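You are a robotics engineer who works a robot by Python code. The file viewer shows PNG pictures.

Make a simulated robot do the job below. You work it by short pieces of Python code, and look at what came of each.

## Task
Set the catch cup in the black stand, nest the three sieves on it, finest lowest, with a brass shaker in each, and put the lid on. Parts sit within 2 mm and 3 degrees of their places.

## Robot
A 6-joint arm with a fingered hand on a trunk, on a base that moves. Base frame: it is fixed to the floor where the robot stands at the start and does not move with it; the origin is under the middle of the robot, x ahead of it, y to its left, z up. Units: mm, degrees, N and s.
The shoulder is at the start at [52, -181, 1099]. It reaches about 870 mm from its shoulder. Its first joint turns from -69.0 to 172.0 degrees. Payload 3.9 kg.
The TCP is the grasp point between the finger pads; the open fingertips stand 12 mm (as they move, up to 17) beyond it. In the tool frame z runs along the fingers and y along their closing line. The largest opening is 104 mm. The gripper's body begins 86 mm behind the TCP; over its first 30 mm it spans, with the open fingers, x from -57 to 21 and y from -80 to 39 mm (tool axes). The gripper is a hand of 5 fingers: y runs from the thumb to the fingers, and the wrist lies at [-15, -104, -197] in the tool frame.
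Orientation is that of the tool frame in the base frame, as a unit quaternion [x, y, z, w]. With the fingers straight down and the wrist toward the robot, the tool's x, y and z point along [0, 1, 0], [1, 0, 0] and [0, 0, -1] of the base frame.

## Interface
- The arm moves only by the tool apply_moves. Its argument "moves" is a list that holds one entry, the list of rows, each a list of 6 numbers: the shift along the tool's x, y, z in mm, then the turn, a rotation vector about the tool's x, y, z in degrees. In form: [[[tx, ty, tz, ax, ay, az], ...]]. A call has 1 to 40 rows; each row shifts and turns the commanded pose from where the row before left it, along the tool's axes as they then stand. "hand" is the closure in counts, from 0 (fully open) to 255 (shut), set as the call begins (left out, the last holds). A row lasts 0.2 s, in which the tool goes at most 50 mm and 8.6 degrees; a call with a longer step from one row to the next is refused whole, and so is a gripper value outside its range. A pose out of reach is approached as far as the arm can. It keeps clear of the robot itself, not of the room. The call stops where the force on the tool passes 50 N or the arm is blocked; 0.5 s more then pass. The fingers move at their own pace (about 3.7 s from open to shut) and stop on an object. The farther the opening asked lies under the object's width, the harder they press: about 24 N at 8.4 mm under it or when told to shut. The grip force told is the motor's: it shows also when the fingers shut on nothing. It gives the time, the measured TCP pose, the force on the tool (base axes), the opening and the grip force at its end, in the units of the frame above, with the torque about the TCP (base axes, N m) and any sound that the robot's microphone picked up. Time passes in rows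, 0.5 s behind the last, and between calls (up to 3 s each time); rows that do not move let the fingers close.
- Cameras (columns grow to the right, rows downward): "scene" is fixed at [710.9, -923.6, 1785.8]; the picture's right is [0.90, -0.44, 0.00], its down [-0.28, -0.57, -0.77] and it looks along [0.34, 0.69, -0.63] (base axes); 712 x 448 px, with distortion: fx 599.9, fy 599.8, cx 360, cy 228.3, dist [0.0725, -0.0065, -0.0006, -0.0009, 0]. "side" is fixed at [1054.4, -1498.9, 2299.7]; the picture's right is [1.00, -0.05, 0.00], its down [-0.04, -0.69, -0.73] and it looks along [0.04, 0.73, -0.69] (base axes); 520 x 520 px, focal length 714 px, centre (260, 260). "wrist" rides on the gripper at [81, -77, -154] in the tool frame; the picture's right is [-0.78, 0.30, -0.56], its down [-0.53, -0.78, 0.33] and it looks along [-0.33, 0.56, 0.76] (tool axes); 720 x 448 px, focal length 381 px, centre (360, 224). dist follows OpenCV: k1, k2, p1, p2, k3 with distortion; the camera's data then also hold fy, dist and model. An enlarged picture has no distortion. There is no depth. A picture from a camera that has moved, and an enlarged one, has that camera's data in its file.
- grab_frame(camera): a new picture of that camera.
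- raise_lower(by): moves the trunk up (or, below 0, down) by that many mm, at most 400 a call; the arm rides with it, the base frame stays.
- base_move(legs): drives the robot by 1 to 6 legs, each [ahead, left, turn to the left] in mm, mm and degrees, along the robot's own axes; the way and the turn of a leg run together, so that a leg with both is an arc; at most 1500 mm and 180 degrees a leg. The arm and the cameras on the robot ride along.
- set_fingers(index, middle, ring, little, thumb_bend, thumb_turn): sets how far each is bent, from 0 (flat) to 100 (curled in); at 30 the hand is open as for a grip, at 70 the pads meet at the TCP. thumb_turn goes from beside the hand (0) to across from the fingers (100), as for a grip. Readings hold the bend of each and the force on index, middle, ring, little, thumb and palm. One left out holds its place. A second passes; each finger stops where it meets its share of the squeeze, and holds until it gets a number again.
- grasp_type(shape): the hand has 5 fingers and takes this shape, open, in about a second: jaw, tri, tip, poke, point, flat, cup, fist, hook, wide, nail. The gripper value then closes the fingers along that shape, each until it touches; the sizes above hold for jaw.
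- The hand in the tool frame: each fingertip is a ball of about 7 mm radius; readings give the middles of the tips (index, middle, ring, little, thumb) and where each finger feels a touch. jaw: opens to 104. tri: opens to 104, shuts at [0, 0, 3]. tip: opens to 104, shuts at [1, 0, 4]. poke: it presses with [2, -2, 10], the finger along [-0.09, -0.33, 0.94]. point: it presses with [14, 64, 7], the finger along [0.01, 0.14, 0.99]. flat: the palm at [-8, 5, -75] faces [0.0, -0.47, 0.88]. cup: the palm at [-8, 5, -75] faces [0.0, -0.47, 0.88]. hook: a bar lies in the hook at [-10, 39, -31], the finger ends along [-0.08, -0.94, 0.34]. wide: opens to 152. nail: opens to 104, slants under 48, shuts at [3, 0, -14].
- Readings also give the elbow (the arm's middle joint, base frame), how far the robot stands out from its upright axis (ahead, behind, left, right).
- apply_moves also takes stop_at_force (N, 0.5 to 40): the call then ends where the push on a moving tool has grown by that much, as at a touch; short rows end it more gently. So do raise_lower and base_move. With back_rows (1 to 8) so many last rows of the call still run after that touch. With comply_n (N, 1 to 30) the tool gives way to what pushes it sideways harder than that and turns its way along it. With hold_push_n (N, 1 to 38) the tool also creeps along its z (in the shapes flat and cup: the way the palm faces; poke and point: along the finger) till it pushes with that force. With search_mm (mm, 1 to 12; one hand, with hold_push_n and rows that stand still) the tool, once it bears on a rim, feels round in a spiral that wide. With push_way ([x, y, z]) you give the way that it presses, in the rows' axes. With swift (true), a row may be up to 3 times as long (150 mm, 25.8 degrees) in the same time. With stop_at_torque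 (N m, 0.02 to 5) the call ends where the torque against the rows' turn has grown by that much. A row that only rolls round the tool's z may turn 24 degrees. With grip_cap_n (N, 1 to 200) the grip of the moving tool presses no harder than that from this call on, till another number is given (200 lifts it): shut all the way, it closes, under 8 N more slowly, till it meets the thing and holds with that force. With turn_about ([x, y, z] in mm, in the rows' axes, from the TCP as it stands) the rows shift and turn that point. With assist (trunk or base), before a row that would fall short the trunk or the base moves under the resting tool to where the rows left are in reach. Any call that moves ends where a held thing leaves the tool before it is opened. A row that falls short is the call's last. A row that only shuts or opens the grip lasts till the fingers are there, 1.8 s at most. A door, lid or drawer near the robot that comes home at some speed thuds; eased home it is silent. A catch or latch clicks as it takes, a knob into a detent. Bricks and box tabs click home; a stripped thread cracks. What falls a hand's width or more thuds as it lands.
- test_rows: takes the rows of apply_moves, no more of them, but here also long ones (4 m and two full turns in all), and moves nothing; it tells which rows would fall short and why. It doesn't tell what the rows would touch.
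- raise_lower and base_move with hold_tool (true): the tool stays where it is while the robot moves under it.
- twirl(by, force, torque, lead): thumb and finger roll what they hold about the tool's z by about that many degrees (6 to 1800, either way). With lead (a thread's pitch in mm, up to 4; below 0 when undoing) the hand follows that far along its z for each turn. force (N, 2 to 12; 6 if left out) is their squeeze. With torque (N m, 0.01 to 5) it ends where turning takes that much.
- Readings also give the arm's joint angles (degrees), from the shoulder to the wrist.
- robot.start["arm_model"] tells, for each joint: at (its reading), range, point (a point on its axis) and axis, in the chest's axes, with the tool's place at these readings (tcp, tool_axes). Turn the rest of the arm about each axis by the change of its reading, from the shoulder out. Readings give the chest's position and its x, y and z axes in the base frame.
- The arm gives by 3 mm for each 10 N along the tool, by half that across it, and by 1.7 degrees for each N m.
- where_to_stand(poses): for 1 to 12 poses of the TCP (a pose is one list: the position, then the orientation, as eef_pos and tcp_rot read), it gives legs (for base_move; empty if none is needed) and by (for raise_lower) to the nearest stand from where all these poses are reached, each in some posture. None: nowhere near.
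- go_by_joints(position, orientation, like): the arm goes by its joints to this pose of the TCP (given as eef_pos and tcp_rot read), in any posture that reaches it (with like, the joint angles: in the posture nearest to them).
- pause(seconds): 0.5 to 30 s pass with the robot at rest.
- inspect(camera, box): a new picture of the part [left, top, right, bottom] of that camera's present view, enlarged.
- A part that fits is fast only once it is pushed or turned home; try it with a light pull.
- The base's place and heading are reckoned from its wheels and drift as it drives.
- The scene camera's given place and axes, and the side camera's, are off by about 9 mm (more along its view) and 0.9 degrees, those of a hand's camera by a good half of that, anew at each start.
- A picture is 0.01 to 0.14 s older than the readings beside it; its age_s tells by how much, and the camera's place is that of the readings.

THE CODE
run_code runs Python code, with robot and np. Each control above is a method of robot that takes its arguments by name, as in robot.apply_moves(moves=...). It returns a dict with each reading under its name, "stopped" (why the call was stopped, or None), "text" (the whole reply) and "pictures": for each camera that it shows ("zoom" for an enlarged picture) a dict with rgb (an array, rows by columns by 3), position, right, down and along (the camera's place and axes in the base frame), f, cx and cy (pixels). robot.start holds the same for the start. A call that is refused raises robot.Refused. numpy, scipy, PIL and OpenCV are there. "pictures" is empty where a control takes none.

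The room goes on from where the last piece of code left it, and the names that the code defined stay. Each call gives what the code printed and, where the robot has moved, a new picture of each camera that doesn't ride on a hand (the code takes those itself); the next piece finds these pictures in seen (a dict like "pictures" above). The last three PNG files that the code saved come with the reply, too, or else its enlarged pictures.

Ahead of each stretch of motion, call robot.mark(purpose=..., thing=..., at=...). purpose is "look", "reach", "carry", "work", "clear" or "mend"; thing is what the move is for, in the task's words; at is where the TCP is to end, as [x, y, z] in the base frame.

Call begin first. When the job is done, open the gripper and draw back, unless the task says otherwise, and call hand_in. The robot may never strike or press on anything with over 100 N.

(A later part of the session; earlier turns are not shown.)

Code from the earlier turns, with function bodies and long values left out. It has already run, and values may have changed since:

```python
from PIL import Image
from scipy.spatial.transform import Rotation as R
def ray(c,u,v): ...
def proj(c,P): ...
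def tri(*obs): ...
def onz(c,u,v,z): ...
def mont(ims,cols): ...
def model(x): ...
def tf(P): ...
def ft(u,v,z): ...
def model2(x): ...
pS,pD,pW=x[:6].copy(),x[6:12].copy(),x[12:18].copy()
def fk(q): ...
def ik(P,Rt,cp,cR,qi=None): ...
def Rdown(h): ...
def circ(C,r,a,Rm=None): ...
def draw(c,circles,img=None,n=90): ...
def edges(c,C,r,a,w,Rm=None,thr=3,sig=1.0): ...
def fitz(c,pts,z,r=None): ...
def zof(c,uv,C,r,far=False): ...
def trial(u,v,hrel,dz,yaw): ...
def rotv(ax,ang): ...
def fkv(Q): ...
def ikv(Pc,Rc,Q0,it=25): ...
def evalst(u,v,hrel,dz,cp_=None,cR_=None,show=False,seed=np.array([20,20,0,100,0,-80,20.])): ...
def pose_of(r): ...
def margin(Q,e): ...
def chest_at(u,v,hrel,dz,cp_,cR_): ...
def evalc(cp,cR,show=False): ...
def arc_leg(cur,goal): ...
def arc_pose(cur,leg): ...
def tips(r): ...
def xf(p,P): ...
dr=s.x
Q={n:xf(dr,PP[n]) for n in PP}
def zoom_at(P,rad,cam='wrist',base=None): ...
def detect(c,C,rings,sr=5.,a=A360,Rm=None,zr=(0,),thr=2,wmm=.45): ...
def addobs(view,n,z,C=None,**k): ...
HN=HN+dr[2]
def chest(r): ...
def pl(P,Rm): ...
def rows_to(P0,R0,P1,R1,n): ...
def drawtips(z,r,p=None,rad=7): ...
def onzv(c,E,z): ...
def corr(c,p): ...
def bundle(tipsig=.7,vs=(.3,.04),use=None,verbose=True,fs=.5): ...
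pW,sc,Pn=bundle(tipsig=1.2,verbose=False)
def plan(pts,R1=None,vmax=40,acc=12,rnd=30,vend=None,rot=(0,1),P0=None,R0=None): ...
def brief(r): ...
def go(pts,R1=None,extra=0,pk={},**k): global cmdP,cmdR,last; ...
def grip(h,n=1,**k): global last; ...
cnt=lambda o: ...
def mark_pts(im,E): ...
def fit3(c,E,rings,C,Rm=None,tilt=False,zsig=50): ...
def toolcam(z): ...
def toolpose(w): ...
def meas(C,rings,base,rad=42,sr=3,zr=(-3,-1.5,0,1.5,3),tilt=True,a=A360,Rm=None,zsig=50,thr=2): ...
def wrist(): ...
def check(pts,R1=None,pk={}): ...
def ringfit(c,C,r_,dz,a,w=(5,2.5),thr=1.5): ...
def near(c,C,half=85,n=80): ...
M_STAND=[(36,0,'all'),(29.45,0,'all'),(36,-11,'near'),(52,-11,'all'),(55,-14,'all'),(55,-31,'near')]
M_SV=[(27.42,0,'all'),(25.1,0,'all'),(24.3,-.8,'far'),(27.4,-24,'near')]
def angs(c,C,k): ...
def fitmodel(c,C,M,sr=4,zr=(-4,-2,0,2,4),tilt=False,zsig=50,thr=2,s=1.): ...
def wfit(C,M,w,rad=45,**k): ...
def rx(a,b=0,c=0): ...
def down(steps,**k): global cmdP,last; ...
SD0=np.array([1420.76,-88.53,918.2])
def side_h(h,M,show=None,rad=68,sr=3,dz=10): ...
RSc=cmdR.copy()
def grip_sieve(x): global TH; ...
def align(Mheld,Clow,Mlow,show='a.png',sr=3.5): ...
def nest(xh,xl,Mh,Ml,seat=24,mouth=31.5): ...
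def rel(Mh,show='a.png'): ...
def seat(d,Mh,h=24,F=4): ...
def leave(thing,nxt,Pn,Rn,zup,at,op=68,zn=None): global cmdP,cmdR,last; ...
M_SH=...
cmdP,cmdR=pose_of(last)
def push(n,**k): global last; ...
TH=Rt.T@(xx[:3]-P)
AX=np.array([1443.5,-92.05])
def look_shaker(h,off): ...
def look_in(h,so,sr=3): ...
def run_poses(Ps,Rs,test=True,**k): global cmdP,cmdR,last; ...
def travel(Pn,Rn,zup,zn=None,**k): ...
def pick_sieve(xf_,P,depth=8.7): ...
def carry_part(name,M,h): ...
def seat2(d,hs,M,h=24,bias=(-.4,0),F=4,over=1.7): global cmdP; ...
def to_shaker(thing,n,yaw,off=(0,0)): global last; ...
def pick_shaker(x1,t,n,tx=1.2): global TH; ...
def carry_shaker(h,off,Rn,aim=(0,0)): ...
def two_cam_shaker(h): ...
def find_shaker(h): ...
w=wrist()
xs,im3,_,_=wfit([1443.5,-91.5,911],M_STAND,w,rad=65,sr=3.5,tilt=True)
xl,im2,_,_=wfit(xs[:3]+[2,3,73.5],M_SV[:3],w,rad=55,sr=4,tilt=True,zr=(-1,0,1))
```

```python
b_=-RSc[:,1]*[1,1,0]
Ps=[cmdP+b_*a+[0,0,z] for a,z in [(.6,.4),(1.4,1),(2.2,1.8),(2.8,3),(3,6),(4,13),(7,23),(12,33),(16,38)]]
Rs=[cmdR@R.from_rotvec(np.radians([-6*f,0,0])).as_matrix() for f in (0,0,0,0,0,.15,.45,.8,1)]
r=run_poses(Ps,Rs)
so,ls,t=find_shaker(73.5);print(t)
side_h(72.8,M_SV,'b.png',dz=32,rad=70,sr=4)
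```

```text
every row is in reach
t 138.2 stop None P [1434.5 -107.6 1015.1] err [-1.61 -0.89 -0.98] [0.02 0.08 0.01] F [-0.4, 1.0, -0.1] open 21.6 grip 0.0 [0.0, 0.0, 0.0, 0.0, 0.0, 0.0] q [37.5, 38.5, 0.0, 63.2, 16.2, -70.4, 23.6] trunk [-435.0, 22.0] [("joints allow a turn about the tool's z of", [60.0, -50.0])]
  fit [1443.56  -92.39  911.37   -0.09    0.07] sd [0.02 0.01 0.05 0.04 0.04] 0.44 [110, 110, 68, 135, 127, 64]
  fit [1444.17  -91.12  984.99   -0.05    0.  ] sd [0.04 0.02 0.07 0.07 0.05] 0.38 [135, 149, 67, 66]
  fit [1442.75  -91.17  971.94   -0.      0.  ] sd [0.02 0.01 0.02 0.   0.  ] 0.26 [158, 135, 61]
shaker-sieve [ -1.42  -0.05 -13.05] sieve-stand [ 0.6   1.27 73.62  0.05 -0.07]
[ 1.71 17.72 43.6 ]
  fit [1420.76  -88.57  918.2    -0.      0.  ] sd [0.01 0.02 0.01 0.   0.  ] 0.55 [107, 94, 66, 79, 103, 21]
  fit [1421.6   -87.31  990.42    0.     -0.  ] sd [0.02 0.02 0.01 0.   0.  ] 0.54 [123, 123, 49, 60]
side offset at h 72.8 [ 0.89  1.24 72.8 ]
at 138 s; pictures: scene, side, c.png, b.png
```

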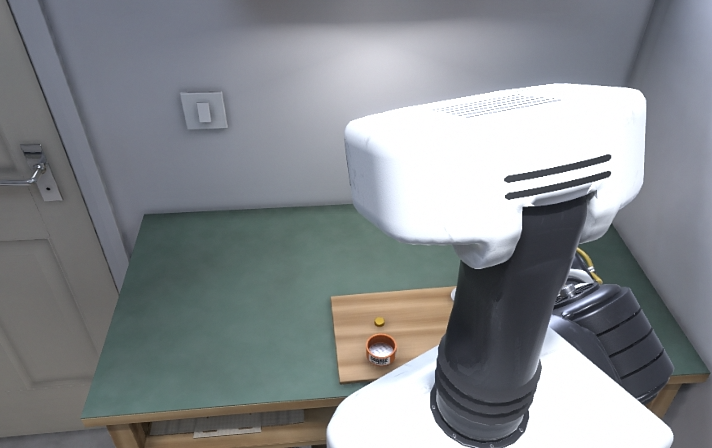

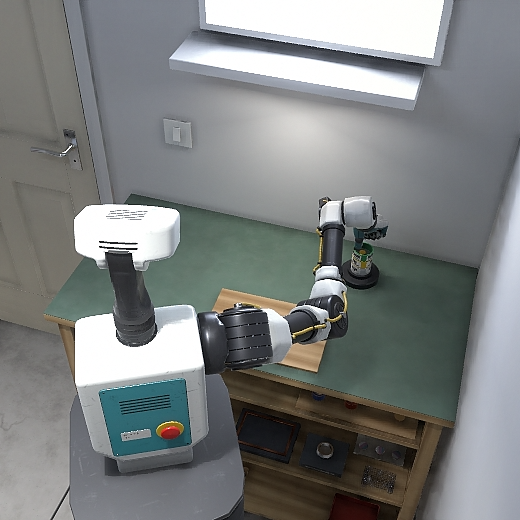

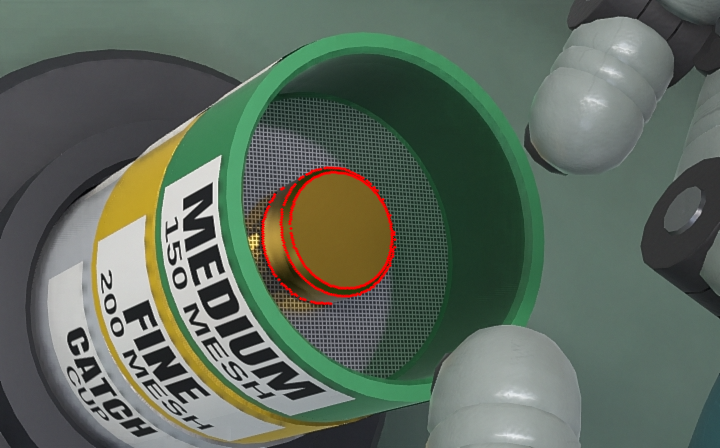

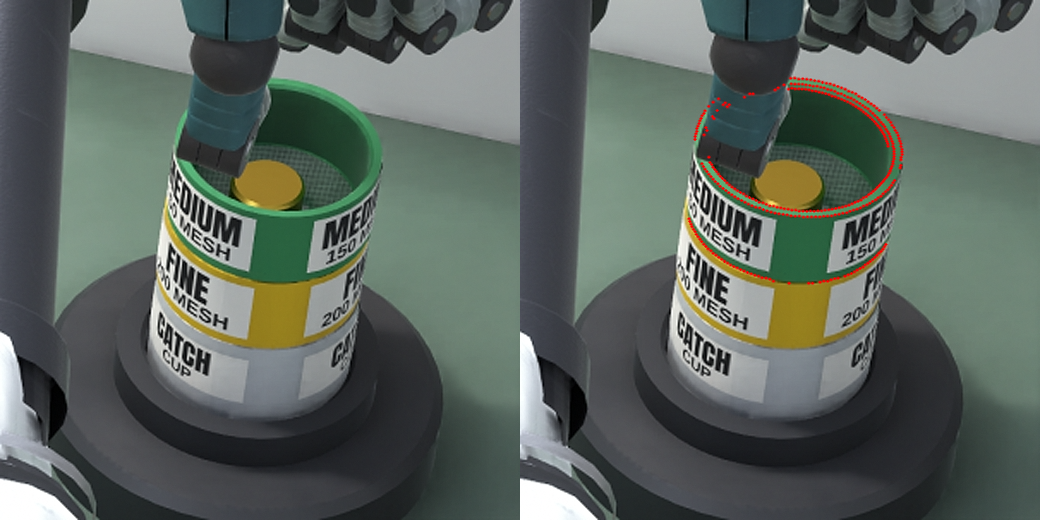

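```python
LS=np.array([.68,1.26,73.5])
RC=rx(.1,0)@Rdown(HN+55);Pc=np.r_[Q['coarse'][:2]+[-.6,1.2],946]
robot.mark(purpose='reach',thing='coarse sieve',at=[float(Pc[0]),float(Pc[1]),911])
pts=[np.r_[Pc[:2],978],Pc];pk=dict(rnd=[(60,22)],rot=(.02,.85),vmax=42,acc=9)
if check(pts,RC,pk):
    last=robot.grasp_type(shape='tri')
    r=go(pts,RC,pk=pk,hand=cnt(68),grip_cap_n=10)
    w=wrist();P,Rt=toolpose(w);print('cam tcp',P)
    xf_,im1,E1,z1_=wfit(Q['coarse'],M_SV,w,tilt=True,sr=4);print('rel',xf_[:3]-P)
    Image.fromarray(mont([w['rgb'],im1],2)).save('a.png')
    side_h(72.8,M_SV,'b.png',dz=28,rad=72)
```

```text
15 rows; margin [21. 20. 20. 19. 18. 18. 18. 19. 20. 22. 25. 22. 15. 13. 13.] max dq 9.2 every row is in reach
t 143.5 stop None P [1071.4 -301.5  945.7] err [ 1.07  1.1  -0.3 ] [-0.21 -0.03 -0.06] F [0.7, 1.0, -0.3] open 68.9 grip 0.0 [0.0, 0.0, 0.0, 0.0, 0.0, 0.0] q [-2.0, 11.9, 0.0, 127.0, 24.2, -88.2, -13.7] trunk [-435.0, 22.0] [("joints allow a turn about the tool's z of", [10.0, -70.0])]
cam tcp [1070.41 -300.6   945.01]
  fit [1070.72 -303.48  919.06   -0.1     0.02] sd [0.02 0.03 0.06 0.06 0.08] 0.36 [154, 137, 70, 61]
rel [  0.31  -2.88 -25.94]
  fit [1420.77  -88.58  918.2    -0.      0.  ] sd [0.01 0.02 0.01 0.   0.  ] 0.55 [109, 82, 68, 113, 133, 33]
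  fit [1421.6   -87.27  990.42    0.     -0.  ] sd [0.01 0.02 0.01 0.   0.  ] 0.52 [154, 152, 70, 69]
side offset at h 72.8 [ 0.87  1.29 72.8 ]
at 143 s; pictures: scene, side, a.png, b.png
```

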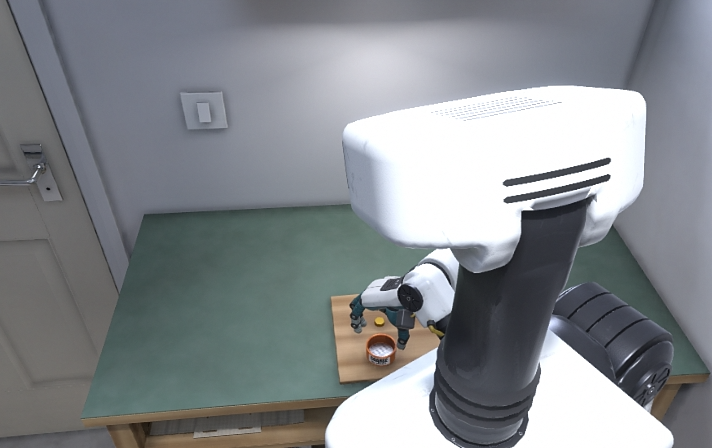

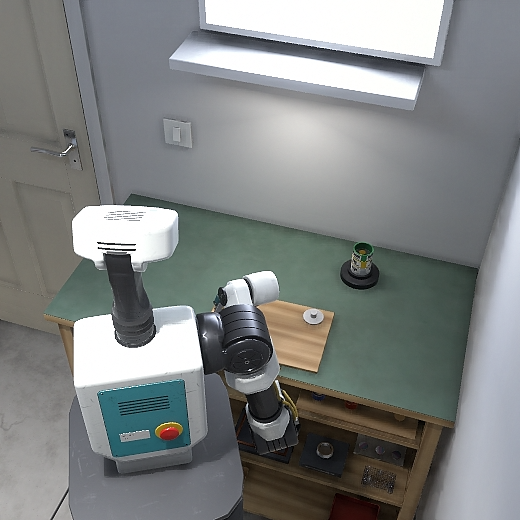

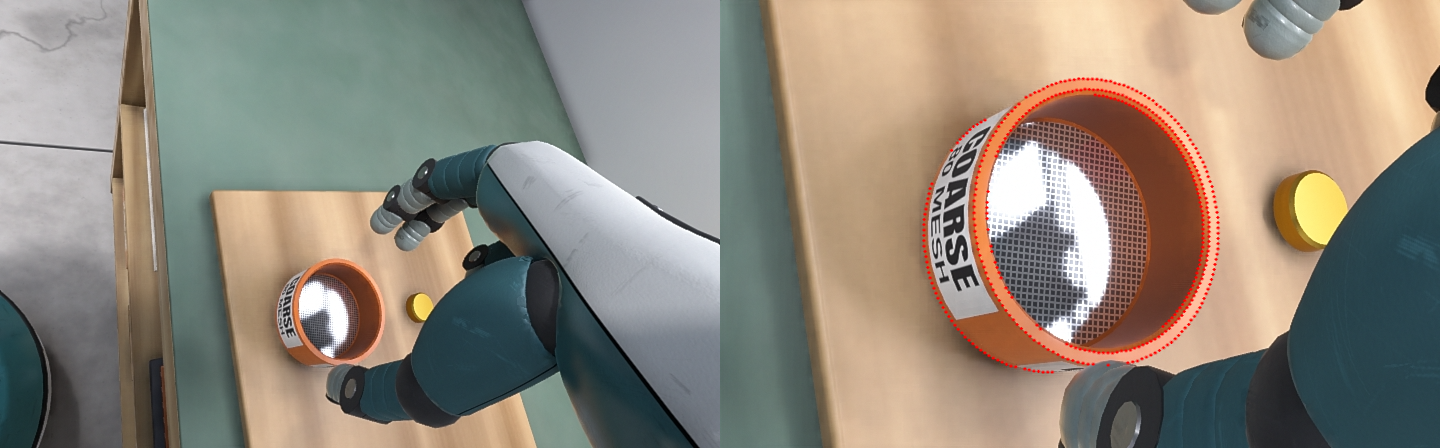

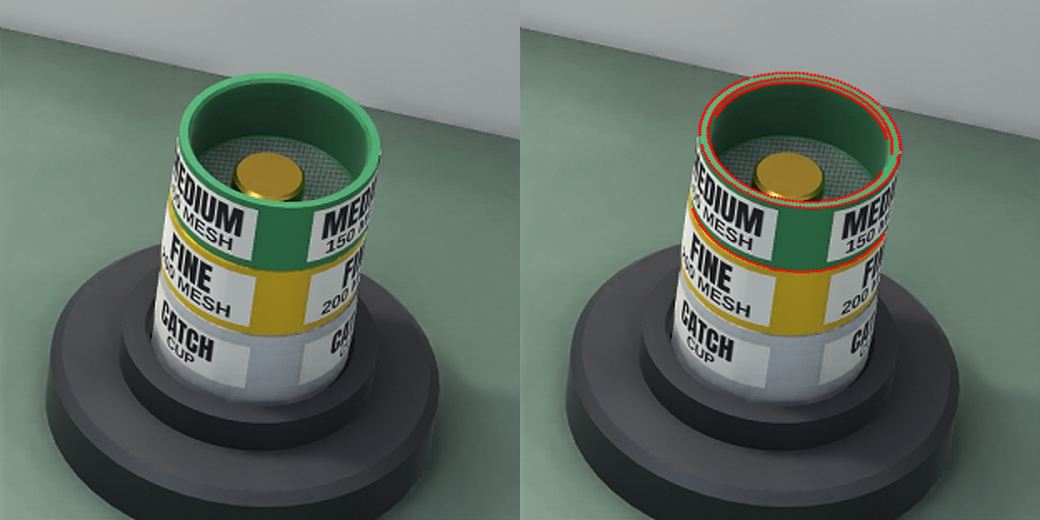

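```python
x,ok=pick_sieve(xf_,P+[0,-.6,0])
if ok and grip_sieve(x):
    d,hs=carry_part('coarse sieve',M_SV,39)
    side_h(hs[2],M_SV,'b.png',dz=45,rad=88)
```

```text
t 145.0 stop None P [1070.8 -306.1  909.5] err [ 0.21 -1.3  -1.86] [-0.24  0.08 -0.06] F [-0.1, -0.2, 0.4] open 68.9 grip 0.1 [0.0, 0.1, 0.1, 0.1, 0.0, 0.0] q [-5.0, 10.4, 0.0, 122.9, 23.0, -81.9, -16.9] trunk [-435.0, 22.0] [("joints allow a turn about the tool's z of", [10.0, -70.0])]
  fit [1070.23 -304.02  920.08   -0.14    0.07] sd [0.02 0.04 0.06 0.05 0.07] 0.38 [130, 128, 55, 65]
in tool [ -0.87   0.43 -10.89]
t 147.3 stop None P [1070.8 -306.1  909.7] err [ 0.21 -1.3  -1.66] [-0.21 -0.03 -0.06] F [-0.1, 0.9, -0.3] open 47.2 grip 9.9 [5.1, 5.2, 0.1, 0.1, 10.0, 0.0] q [-5.0, 10.4, 0.0, 122.9, 23.0, -82.0, -16.8] trunk [-435.0, 22.0] [('mean force', [-0.02, -0.04, -0.14]), ('touch', [[8.3, 24.9, 4.2], [-8.2, 25.2, 4.2], None, None, [1.1, -28.3, 2.8]]), ("joints allow a turn about the tool's z of", [10.0, -70.0])]
tips [[7.4, 30.3, 3.9], [-8.3, 30.3, 4.0], [-24.8, -6.9, -64.3], [-36.3, -7.1, -69.4], [-0.3, -33.8, 3.2]]
  fit [1070.38 -304.24  920.19   -0.55    0.04] sd [0.02 0.05 0.07 0.06 0.07] 0.39 [121, 132, 55, 52]
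held [ -0.88   0.1  -10.75]
18 rows; margin [12. 13. 15. 19. 26. 25. 23. 21. 20. 20. 20. 20. 21. 21. 21. 20. 18. 18.] max dq 9.9 every row is in reach
t 152.0 stop None P [1442.3  -90.1 1012.1] err [-0.83  0.72 -1.25] [-0.01 -0.03 -0.1 ] F [-0.3, 0.7, -0.3] open 47.2 grip 10.2 [5.1, 5.1, 0.0, 0.0, 10.0, 0.0] q [43.7, 36.5, 0.0, 53.5, 13.8, -66.4, 19.9] trunk [-435.0, 22.0] [('touch', [[8.0, 26.0, 4.6], [-7.5, 24.8, 4.1], None, None, [1.1, -28.5, 2.7]]), ("joints allow a turn about the tool's z of", [50.0, -40.0])]
  fit [1443.33  -90.18 1021.36    0.15    0.29] sd [0.05 0.02 0.07 0.08 0.05] 0.39 [118, 124, 55, 53]
  fit [1443.97  -91.78  910.75   -0.04   -0.08] sd [0.02 0.01 0.06 0.04 0.05] 0.43 [111, 109, 64, 121, 120, 59]
held-stand [ -0.64   1.61 110.62   0.19   0.37] held-low [-1.32  0.35 37.12] in tool [ -0.87   0.06 -10.78]
  fit [1420.78  -88.77  918.2    -0.      0.  ] sd [0.01 0.02 0.01 0.   0.  ] 0.58 [112, 91, 67, 83, 135, 32]
  fit [1420.36  -88.11 1027.94    0.     -0.  ] sd [0.02 0.02 0.01 0.   0.  ] 0.64 [103, 85, 42, 48]
side offset at h 110.61656432120901 [ -0.4    0.68 110.62]
at 152 s; pictures: scene, side, a.png, b.png
```

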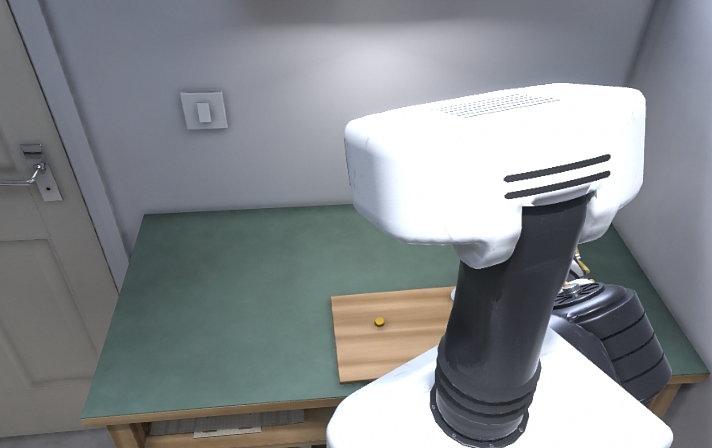

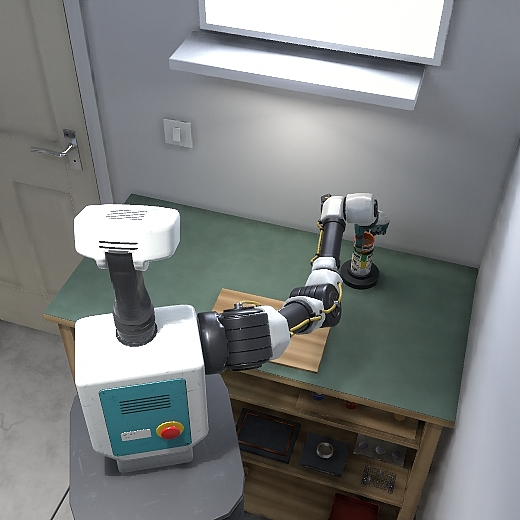

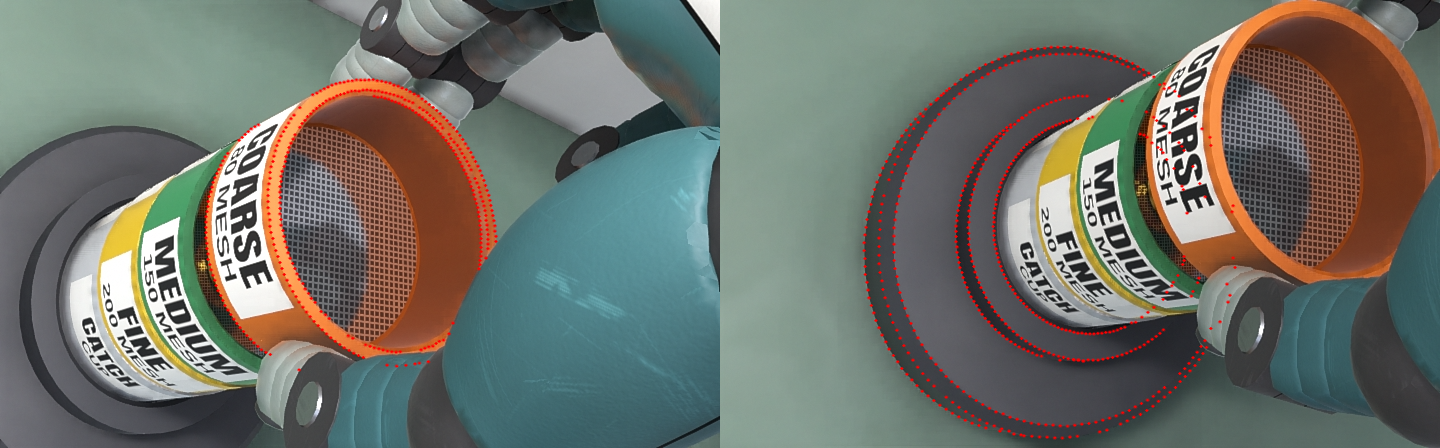

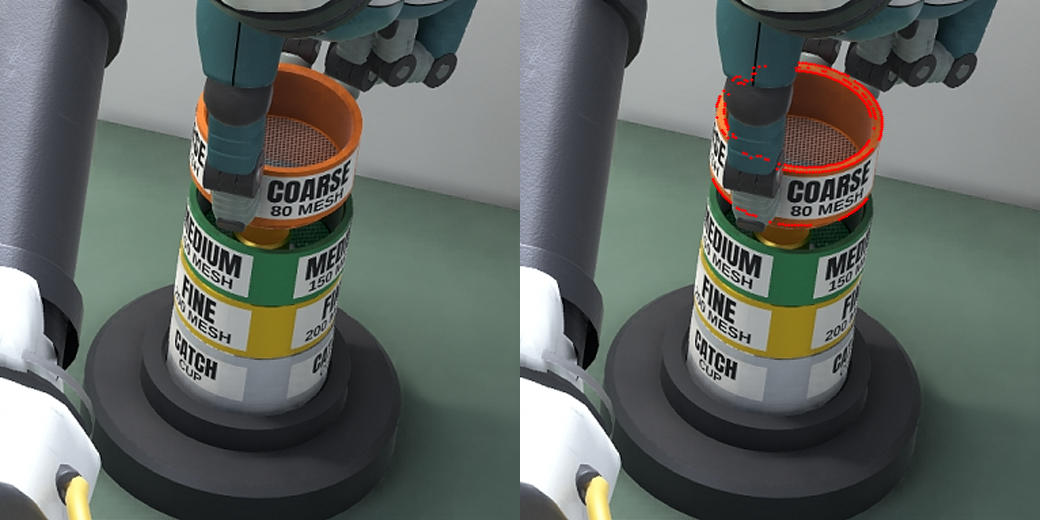

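```python
d,hs=seat2(d,hs,M_SV,bias=(-.5,-.3),F=3.5,over=1.5)
side_h(96.8,M_SV,'b.png',dz=40,rad=85)
```

```text
every row is in reach
t 154.2 stop None P [1444.4  -91.4  997.1] err [ 0.68  0.67 -1.64] [-0.08 -0.1  -0.1 ] F [0.6, -0.2, 2.0] open 47.2 grip 10.3 [5.0, 5.5, 0.0, 0.1, 10.0, 0.0] q [43.0, 36.1, 0.0, 52.3, 13.3, -64.6, 20.0] trunk [-435.0, 22.0] [('mean force', [0.02, -0.15, 1.87]), ('touch', [[7.9, 24.7, 4.8], [-7.6, 24.5, 4.3], None, None, [1.0, -27.7, 2.9]]), ("joints allow a turn about the tool's z of", [40.0, -40.0])]
  fit [1443.73  -93.06 1009.67   -0.18    0.19] sd [0.05 0.02 0.07 0.07 0.05] 0.39 [125, 118, 55, 54]
  fit [1443.04  -92.4   912.07   -0.02    0.04] sd [0.02 0.01 0.05 0.04 0.04] 0.43 [115, 107, 69, 130, 124, 61]
held-stand [ 0.69 -0.67 97.6  -0.15  0.15] held-low [ 0.01 -1.93 24.1 ] in tool [ -0.97   0.01 -11.06]
  fit [1420.73  -88.29  918.2    -0.      0.  ] sd [0.01 0.02 0.01 0.   0.  ] 0.61 [116, 88, 67, 89, 127, 42]
  fit [1421.73  -89.34 1014.23   -0.     -0.  ] sd [0.02 0.02 0.01 0.   0.  ] 0.59 [108, 93, 42, 49]
side offset at h 96.8 [ 0.98 -1.08 96.8 ]
at 154 s; pictures: scene, side, a.png, b.png
```

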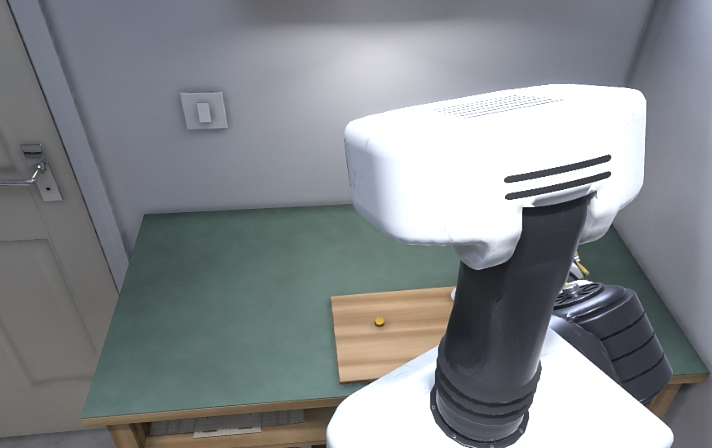

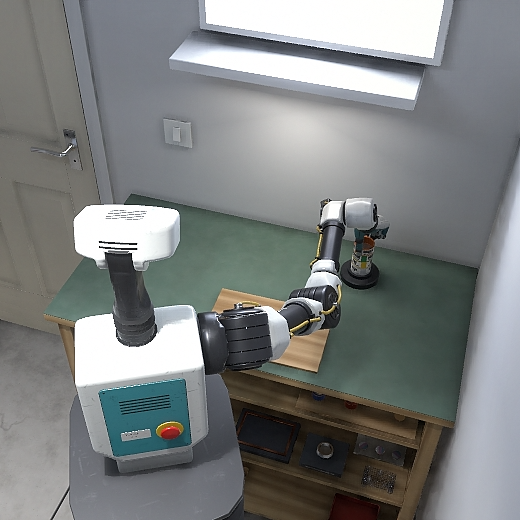

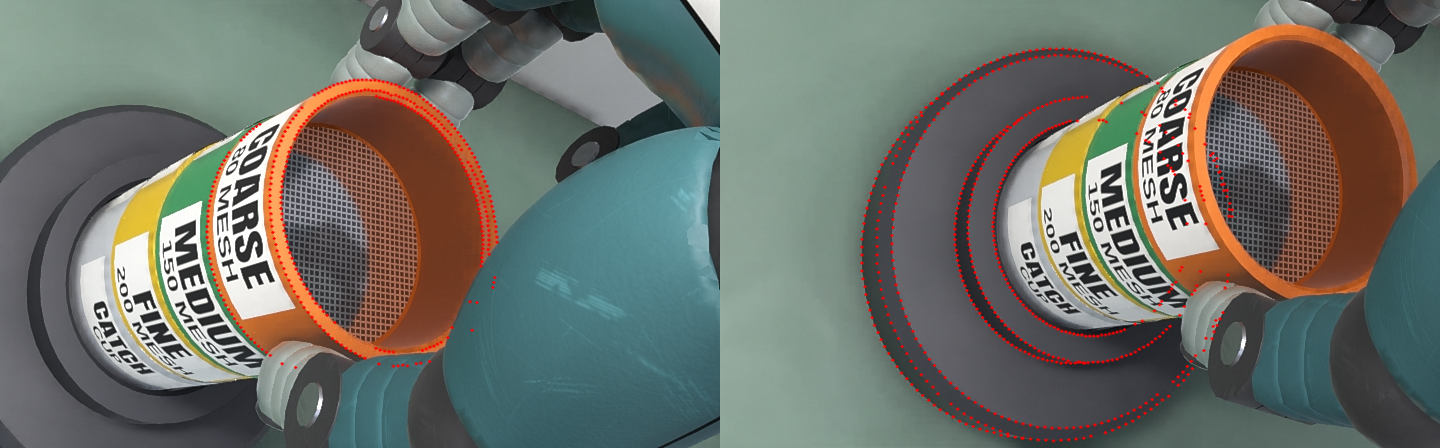

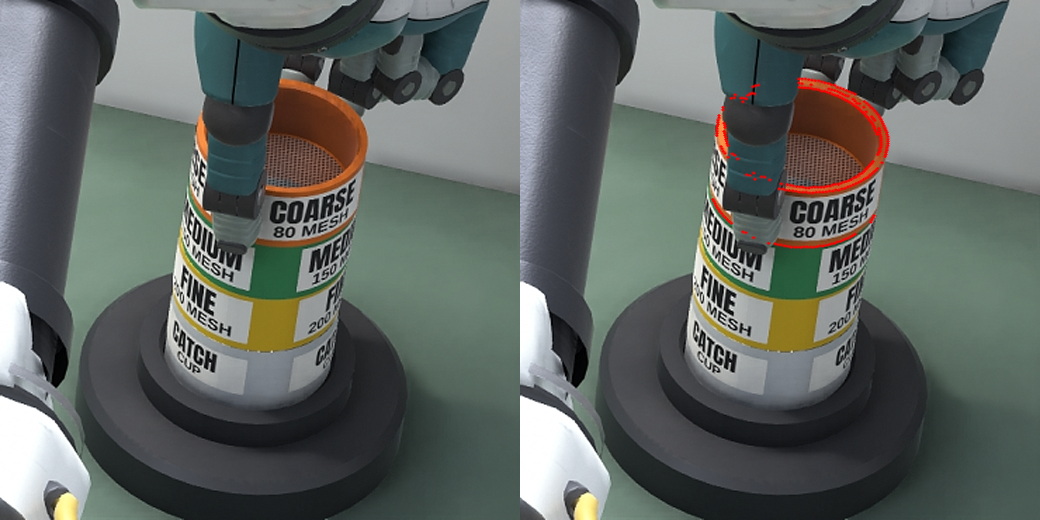

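```python
x1,t=to_shaker('coarse sieve','s3',40,(-.5,1.0))
side_h(96.8,M_SV,'b.png',dz=40,rad=85)
```

```text
t 155.8 stop None P [1443.   -91.9  996.2] err [-0.72  0.17 -2.54] [-0.08 -0.1  -0.1 ] F [0.3, 0.5, 0.9] open 71.1 grip 0.2 [0.0, 0.0, 0.1, 0.0, 0.1, 0.0] q [42.9, 36.1, 0.0, 52.2, 13.4, -64.5, 20.0] trunk [-435.0, 22.0] [('mean force', [0.33, 0.09, 0.3]), ("joints allow a turn about the tool's z of", [40.0, -40.0])]
tips [[9.1, 42.2, 4.1], [-8.8, 41.7, 3.6], [-24.5, -5.5, -55.6], [-36.1, -7.9, -62.0], [-0.1, -43.4, 3.1]]
t 157.2 stop None P [1431.6  -96.4 1036.6] err [ 1.88  0.67 -2.14] [-0.08 -0.1  -0.1 ] F [0.2, -0.5, -0.5] open 71.1 grip 0.0 [0.0, 0.1, 0.1, 0.0, 0.1, 0.1] q [41.7, 37.3, 0.0, 61.5, 14.0, -72.6, 22.1] trunk [-435.0, 22.0] [("joints allow a turn about the tool's z of", [60.0, -50.0])]
15 rows; margin [21. 21. 21. 21. 21. 22. 22. 24. 26. 26. 20. 15. 14. 13. 13.] max dq 8.0 every row is in reach
t 162.3 stop None P [1106.2 -231.5  900.4] err [-0.52  1.47 -0.6 ] [-0.07 -0.13 -0.31] F [0.0, -0.2, 0.7] open 31.3 grip 0.1 [0.0, 0.0, 0.1, 0.0, 0.1, 0.0] q [4.4, 11.3, 0.0, 109.0, 15.7, -76.1, -5.7] trunk [-435.0, 22.0] [("joints allow a turn about the tool's z of", [70.0, -90.0])]
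[[2.1, 23.2, -13.9], [-8.9, -2.7, -48.2], [-24.7, -6.7, -55.5], [-36.4, -8.2, -62.0], [1.4, -23.2, -15.2]]
  fit [1105.85 -232.85  897.1    -0.      0.  ] sd [0.05 0.08 0.14 0.   0.  ] 0.34 [158, 115, 70]
in tool [ 0.88 -1.43  3.33]
  fit [1420.73  -88.29  918.2    -0.      0.  ] sd [0.01 0.02 0.01 0.   0.  ] 0.61 [118, 87, 67, 114, 130, 45]
  fit [1421.5   -89.34 1014.23    0.      0.  ] sd [0.01 0.02 0.01 0.   0.  ] 0.56 [157, 153, 70, 58]
side offset at h 96.8 [ 0.75 -1.07 96.8 ]
at 162 s; pictures: scene, side, a.png, b.png
```

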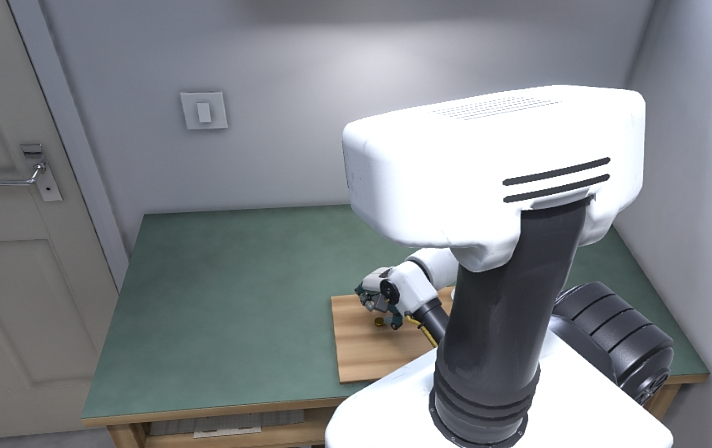

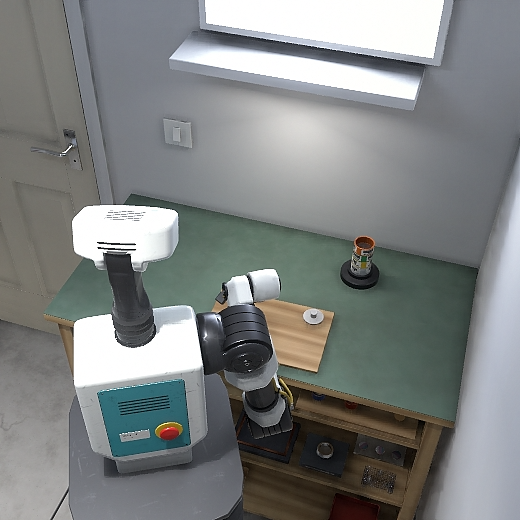

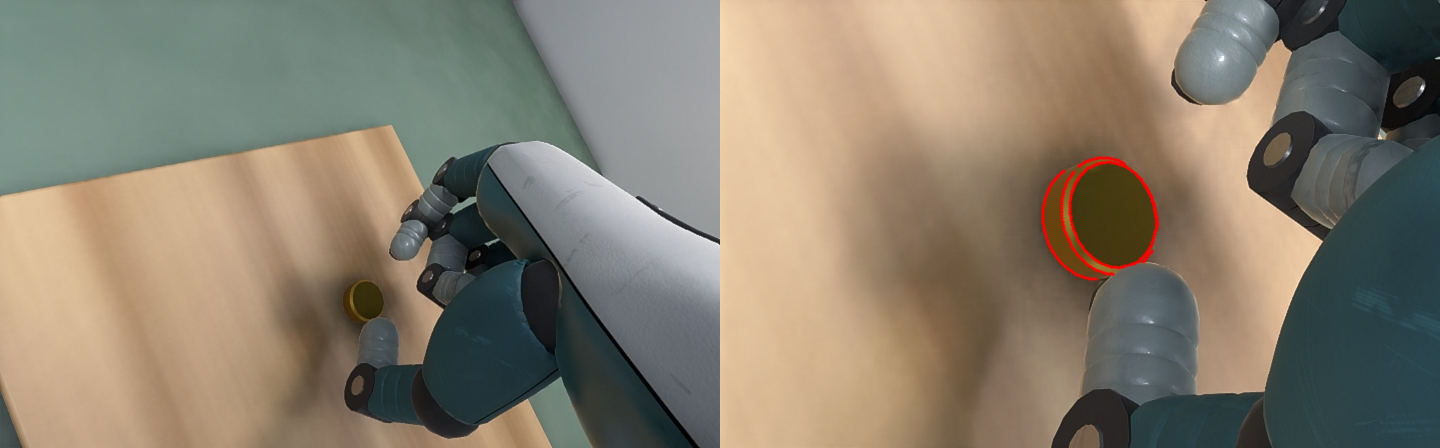

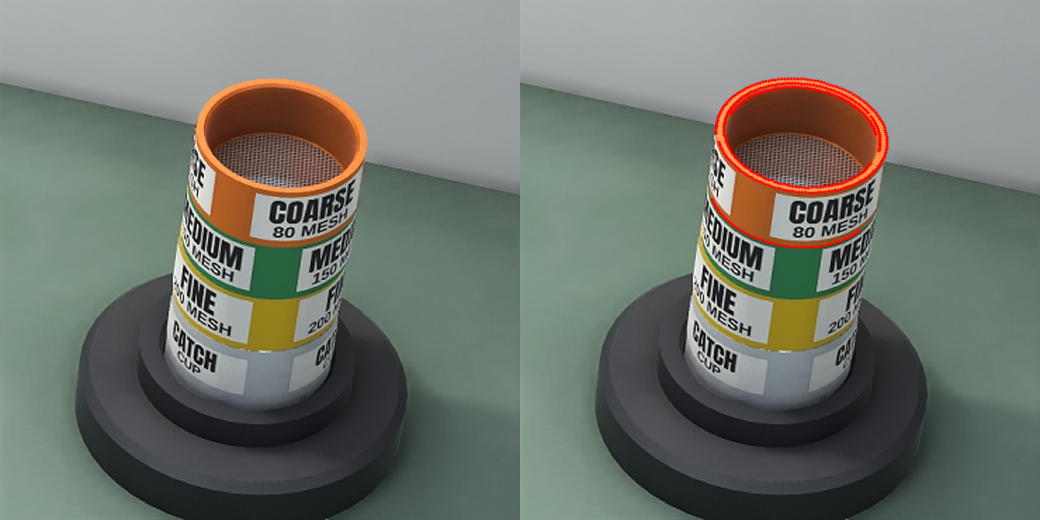

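```python
LS=np.array([.55,-.75,97.5])
ok=pick_shaker(x1,t,'s3',tx=1.5);print(ok)
```

```text
t 165.2 stop stopped in row 9: the force on the tool changed by as much as was asked; the commanded pose now lies on the row's line, as far along as the tool got P [1106.2 -230.6  882.6] err [-1.01  1.83  0.12] [-0.08 -0.01 -0.31] F [0.2, -0.5, 1.8] open 30.7 grip 0.0 [2.1, 0.0, 0.1, 0.1, 0.1, 0.0] q [3.7, 10.9, 0.0, 106.3, 15.4, -72.8, -6.6] trunk [-435.0, 22.0] [('mean force', [0.63, 0.2, 2.41]), ('touch', [[6.3, 18.8, -7.4], None, None, None, None]), ("joints allow a turn about the tool's z of", [40.0, -100.0]), ('stopped in row 9', "the force on the tool changed by as much as was asked; the commanded pose now lies on the row's line, as far along as the tool got")]
  fit [1106.45 -233.73  896.89   -0.      0.  ] sd [0.05 0.08 0.11 0.   0.  ] 0.3 [160, 137, 59]
in tool [  1.33  -1.69 -14.75] [[1.9, 21.5, -14.0], [-8.9, -2.7, -48.2], [-24.7, -6.7, -55.5], [-36.4, -8.2, -62.0], [1.4, -23.2, -15.2]]
t 167.6 stop None P [1106.1 -230.6  882.1] err [-1.11  1.83  0.9 ] [ 0.03  0.   -0.2 ] F [0.3, -1.2, 3.7] open 15.2 grip 4.6 [7.6, 0.0, 0.0, 0.1, 6.6, 0.1] q [3.7, 10.9, 0.0, 106.2, 15.5, -72.6, -6.7] trunk [-435.0, 22.0] [('mean force', [0.4, -1.01, 3.13]), ('touch', [[4.0, 10.8, -11.6], None, None, None, [3.4, -11.4, -14.4]]), ("joints allow a turn about the tool's z of", [40.0, -100.0])]
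tips [[3.4, 13.5, -13.8], [-8.3, -2.8, -57.1], [-24.8, -5.5, -63.3], [-36.6, -6.9, -68.7], [3.8, -17.7, -14.9]]
t 168.9 stop None P [1106.1 -229.8  911.7] err [-1.11  2.63  0.5 ] [-0.07 -0.13 -0.31] F [0.3, 0.8, -0.6] open 14.9 grip 5.1 [4.7, 0.0, 0.0, 0.0, 4.6, 0.0] q [5.2, 11.5, 0.0, 110.1, 15.8, -77.9, -5.2] trunk [-435.0, 22.0] [('touch', [[2.4, 8.6, -12.2], None, None, None, [3.2, -11.3, -13.1]]), ("joints allow a turn about the tool's z of", [70.0, -90.0])]
[[3.4, 13.5, -13.8], [-8.5, -2.1, -57.0], [-24.8, -5.5, -63.3], [-37.4, -6.0, -69.7], [3.4, -16.1, -14.7]]
  fit [1103.01 -230.53  924.96   -0.2    -0.25] sd [0.07 0.12 0.16 0.19 0.2 ] 0.31 [118, 120, 49]
held in tool [  1.73   0.4  -14.75]
True
at 169 s; pictures: scene, side, a.png, b.png
```

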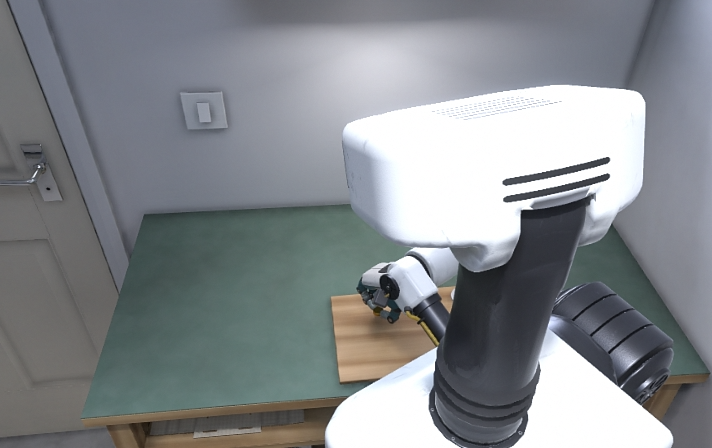

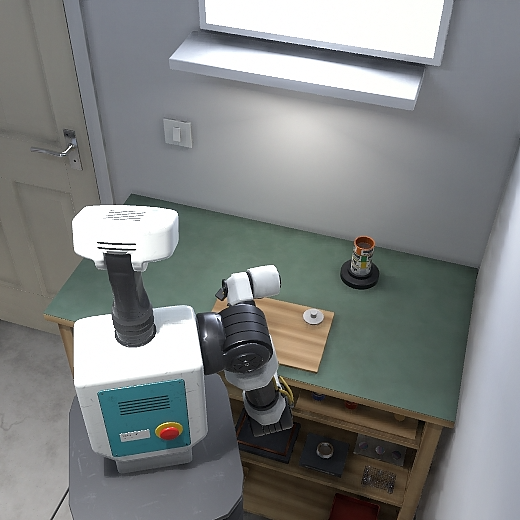

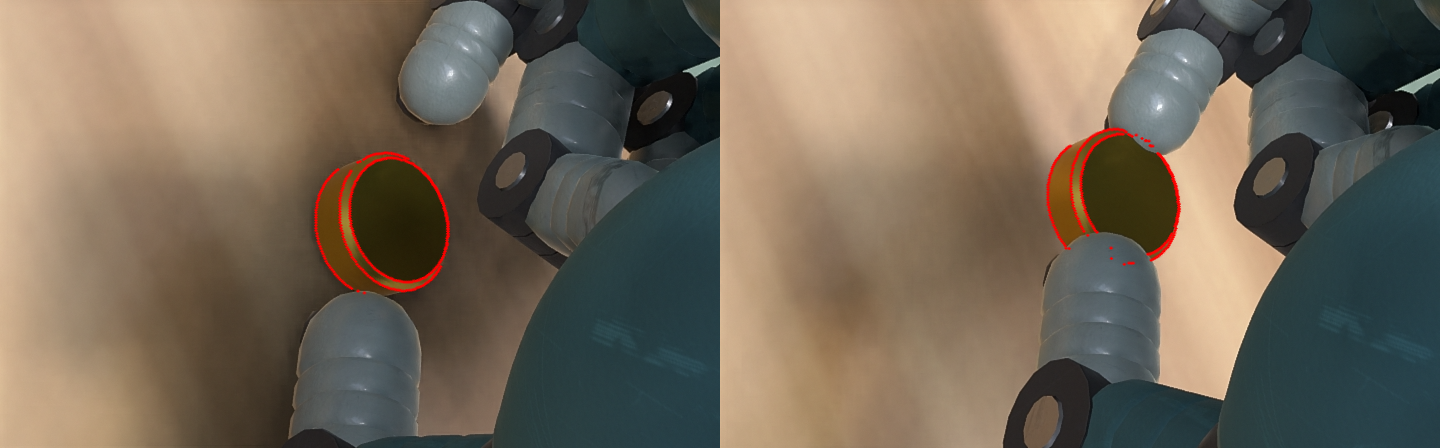

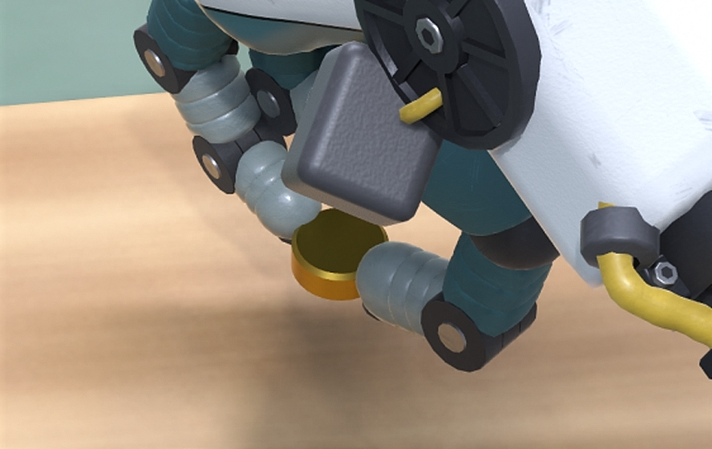

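```python
d,ls=carry_shaker(97.5,LS[:2]*.6,RSc)
A,tl=two_cam_shaker(97.4)
```

```text
16 rows; margin [14. 14. 17. 22. 27. 26. 24. 23. 22. 21. 21. 21. 21. 20. 18. 18.] max dq 8.6 every row is in reach
t 173.4 stop None P [1446.6  -92.5 1010.4] err [1.51 1.16 0.05] [-0.01 -0.03 -0.1 ] F [0.5, -0.2, -0.4] open 14.9 grip 5.5 [5.0, 0.0, 0.1, 0.1, 5.0, 0.1] q [42.8, 37.0, 0.0, 54.5, 14.3, -66.5, 20.3] trunk [-435.0, 22.0] [('touch', [[3.5, 8.9, -12.1], None, None, None, [3.6, -11.7, -13.3]]), ("joints allow a turn about the tool's z of", [50.0, -40.0])]
[[3.4, 13.5, -13.8], [-8.5, -2.1, -57.0], [-24.7, -5.3, -64.4], [-37.4, -6.0, -69.7], [1.7, -17.4, -15.1]]
  fit [1443.39  -93.75 1024.18    0.2     0.92] sd [0.17 0.04 0.2  0.24 0.18] 0.37 [121, 117, 41]
  fit [1444.36  -93.95 1008.18    0.      0.3 ] sd [0.04 0.02 0.07 0.07 0.06] 0.41 [117, 126, 54, 56]
  fit [1443.87  -92.98  910.36   -0.01    0.12] sd [0.02 0.01 0.05 0.04 0.04] 0.43 [105, 107, 68, 137, 136, 60]
in tool [  1.83  -0.21 -15.11] shaker-sieve [-0.97  0.2  16.    0.2   0.62] sieve-stand [ 0.49 -0.97 97.82  0.01  0.18]
  fit [1443.58  -93.73 1024.05    0.78    0.08] sd [0.14 0.03 0.17 0.23 0.17] 0.31 [132, 119, 42]
  fit [1444.33  -93.96 1008.22   -0.01    0.29] sd [0.04 0.02 0.07 0.07 0.06] 0.41 [119, 123, 54, 55]
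  fit [1421.63  -89.56 1014.23    0.     -0.  ] sd [0.01 0.02 0.01 0.   0.  ] 0.49 [118, 101, 38, 68]
  fit [1420.5   -88.74 1029.94    0.1     0.19] sd [0.03 0.03 0.01 0.2  0.31] 0.33 [56, 67, 30]
wrist [-0.76  0.23 15.83] side [-1.12  0.86 15.83] -> [-1.33  0.13 16.51] [-1.34  0.12 16.5 ] tilt [0.78 0.08] [0.1  0.19] in tool [  2.11  -0.48 -15.66]
at 173 s; pictures: scene, side, a.png, b.png
```

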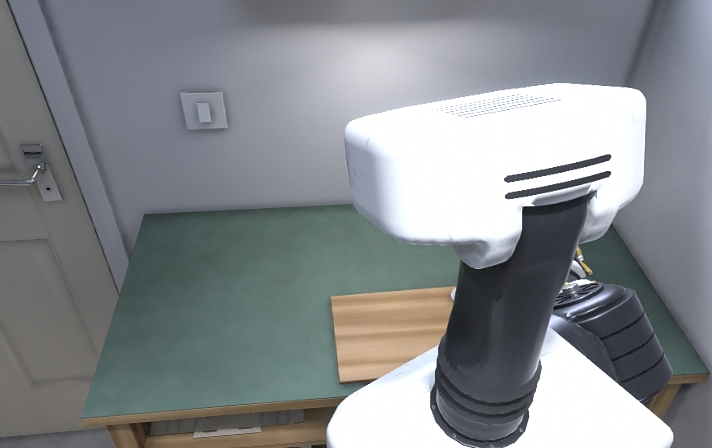

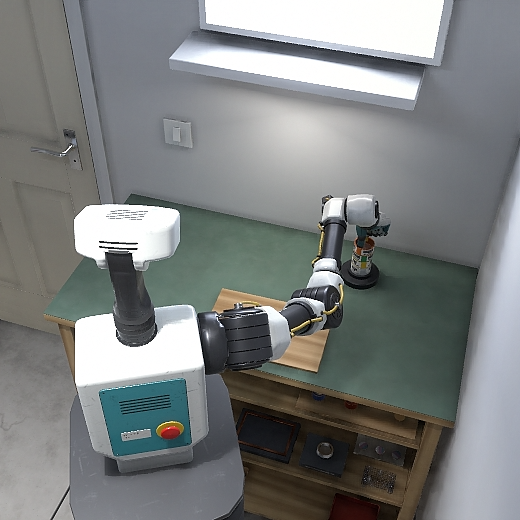

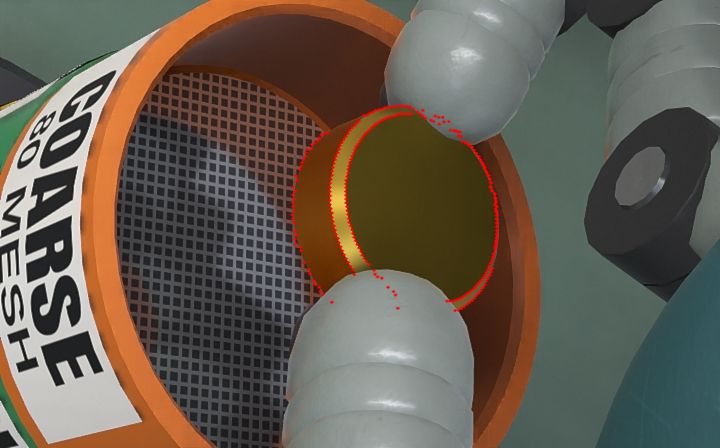

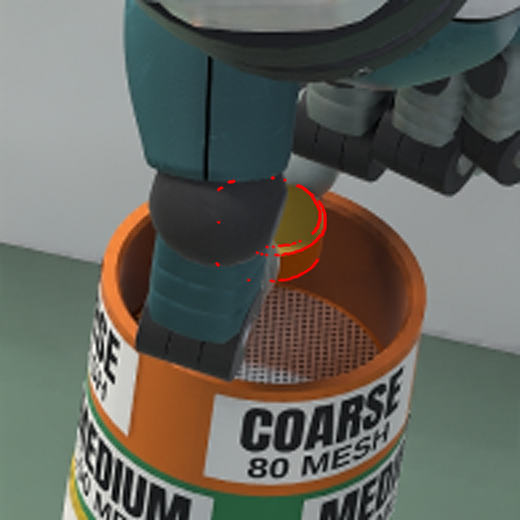

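```python
r=down([np.array([.5,.3,-2.2]),np.array([.2,.1,-2.7]),2,1,.5],stop_at_force=2)
A,tl=two_cam_shaker(97.4)
robot.mark(purpose='clear',thing='brass shaker',at=[float(cmdP[0]),float(cmdP[1]),1040])
r=grip(cnt(22),1)
so,ls,t=find_shaker(97.6)
```

```text
t 174.7 stop None P [1445.9  -92.8 1001.5] err [ 0.11  0.46 -0.45] [-0.01 -0.03 -0.1 ] F [-0.5, -0.3, -0.4] open 14.9 grip 4.6 [5.0, 0.0, 0.0, 0.1, 4.9, 0.1] q [42.4, 36.7, 0.0, 53.4, 14.3, -65.2, 20.3] trunk [-435.0, 22.0] [('touch', [[3.6, 9.8, -11.6], None, None, None, [3.4, -11.5, -12.4]]), ("joints allow a turn about the tool's z of", [50.0, -40.0])]
  fit [1444.33  -93.21 1015.71    0.73   -0.16] sd [0.13 0.03 0.16 0.23 0.15] 0.29 [131, 122, 45]
  fit [1444.63  -93.25 1008.5    -0.02    0.3 ] sd [0.04 0.02 0.06 0.08 0.05] 0.41 [125, 131, 58, 53]
  fit [1421.62  -89.58 1014.23    0.     -0.  ] sd [0.01 0.02 0.01 0.   0.  ] 0.42 [105, 92, 30, 68]
  fit [1421.36  -88.9  1021.39   -0.29   -1.75] sd [0.02 0.03 0.01 0.17 0.31] 0.41 [68, 73, 20]
wrist [-0.3   0.04  7.22] side [-0.25  0.69  7.22] -> [-0.62 -0.02  7.6 ] [-0.43  0.08  7.77] tilt [ 0.73 -0.16] [-0.29 -1.75] in tool [  1.89  -0.26 -15.33]
t 175.9 stop None P [1446.   -92.8 1001.6] err [ 0.21  0.46 -0.35] [-0.01 -0.03 -0.1 ] F [-1.0, 0.0, 0.2] open 22.0 grip 0.1 [0.0, 0.0, 0.0, 0.1, 0.0, 0.1] q [42.5, 36.7, 0.0, 53.4, 14.3, -65.1, 20.3] trunk [-435.0, 22.0] [('mean force', [0.1, -0.14, -0.17]), ("joints allow a turn about the tool's z of", [50.0, -40.0])]
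tips [[2.9, 19.0, -13.1], [-8.9, -4.0, -49.2], [-24.5, -7.8, -59.4], [-35.5, -8.9, -65.7], [1.6, -19.3, -14.9]]
  fit [1444.24  -92.3   910.78    0.02    0.07] sd [0.02 0.01 0.05 0.04 0.04] 0.43 [109, 102, 67, 135, 139, 56]
  fit [1445.01  -92.81 1008.52   -0.04    0.29] sd [0.04 0.02 0.06 0.08 0.05] 0.38 [124, 118, 52, 60]
  fit [1451.92  -80.65  995.47   -0.      0.  ] sd [0.02 0.01 0.02 0.   0.  ] 0.41 [142, 156, 58]
shaker-sieve [  6.91  12.16 -13.05] sieve-stand [ 0.77 -0.51 97.74 -0.06  0.22]
at 176 s; pictures: scene, side, a.png, b.png, c.png
```

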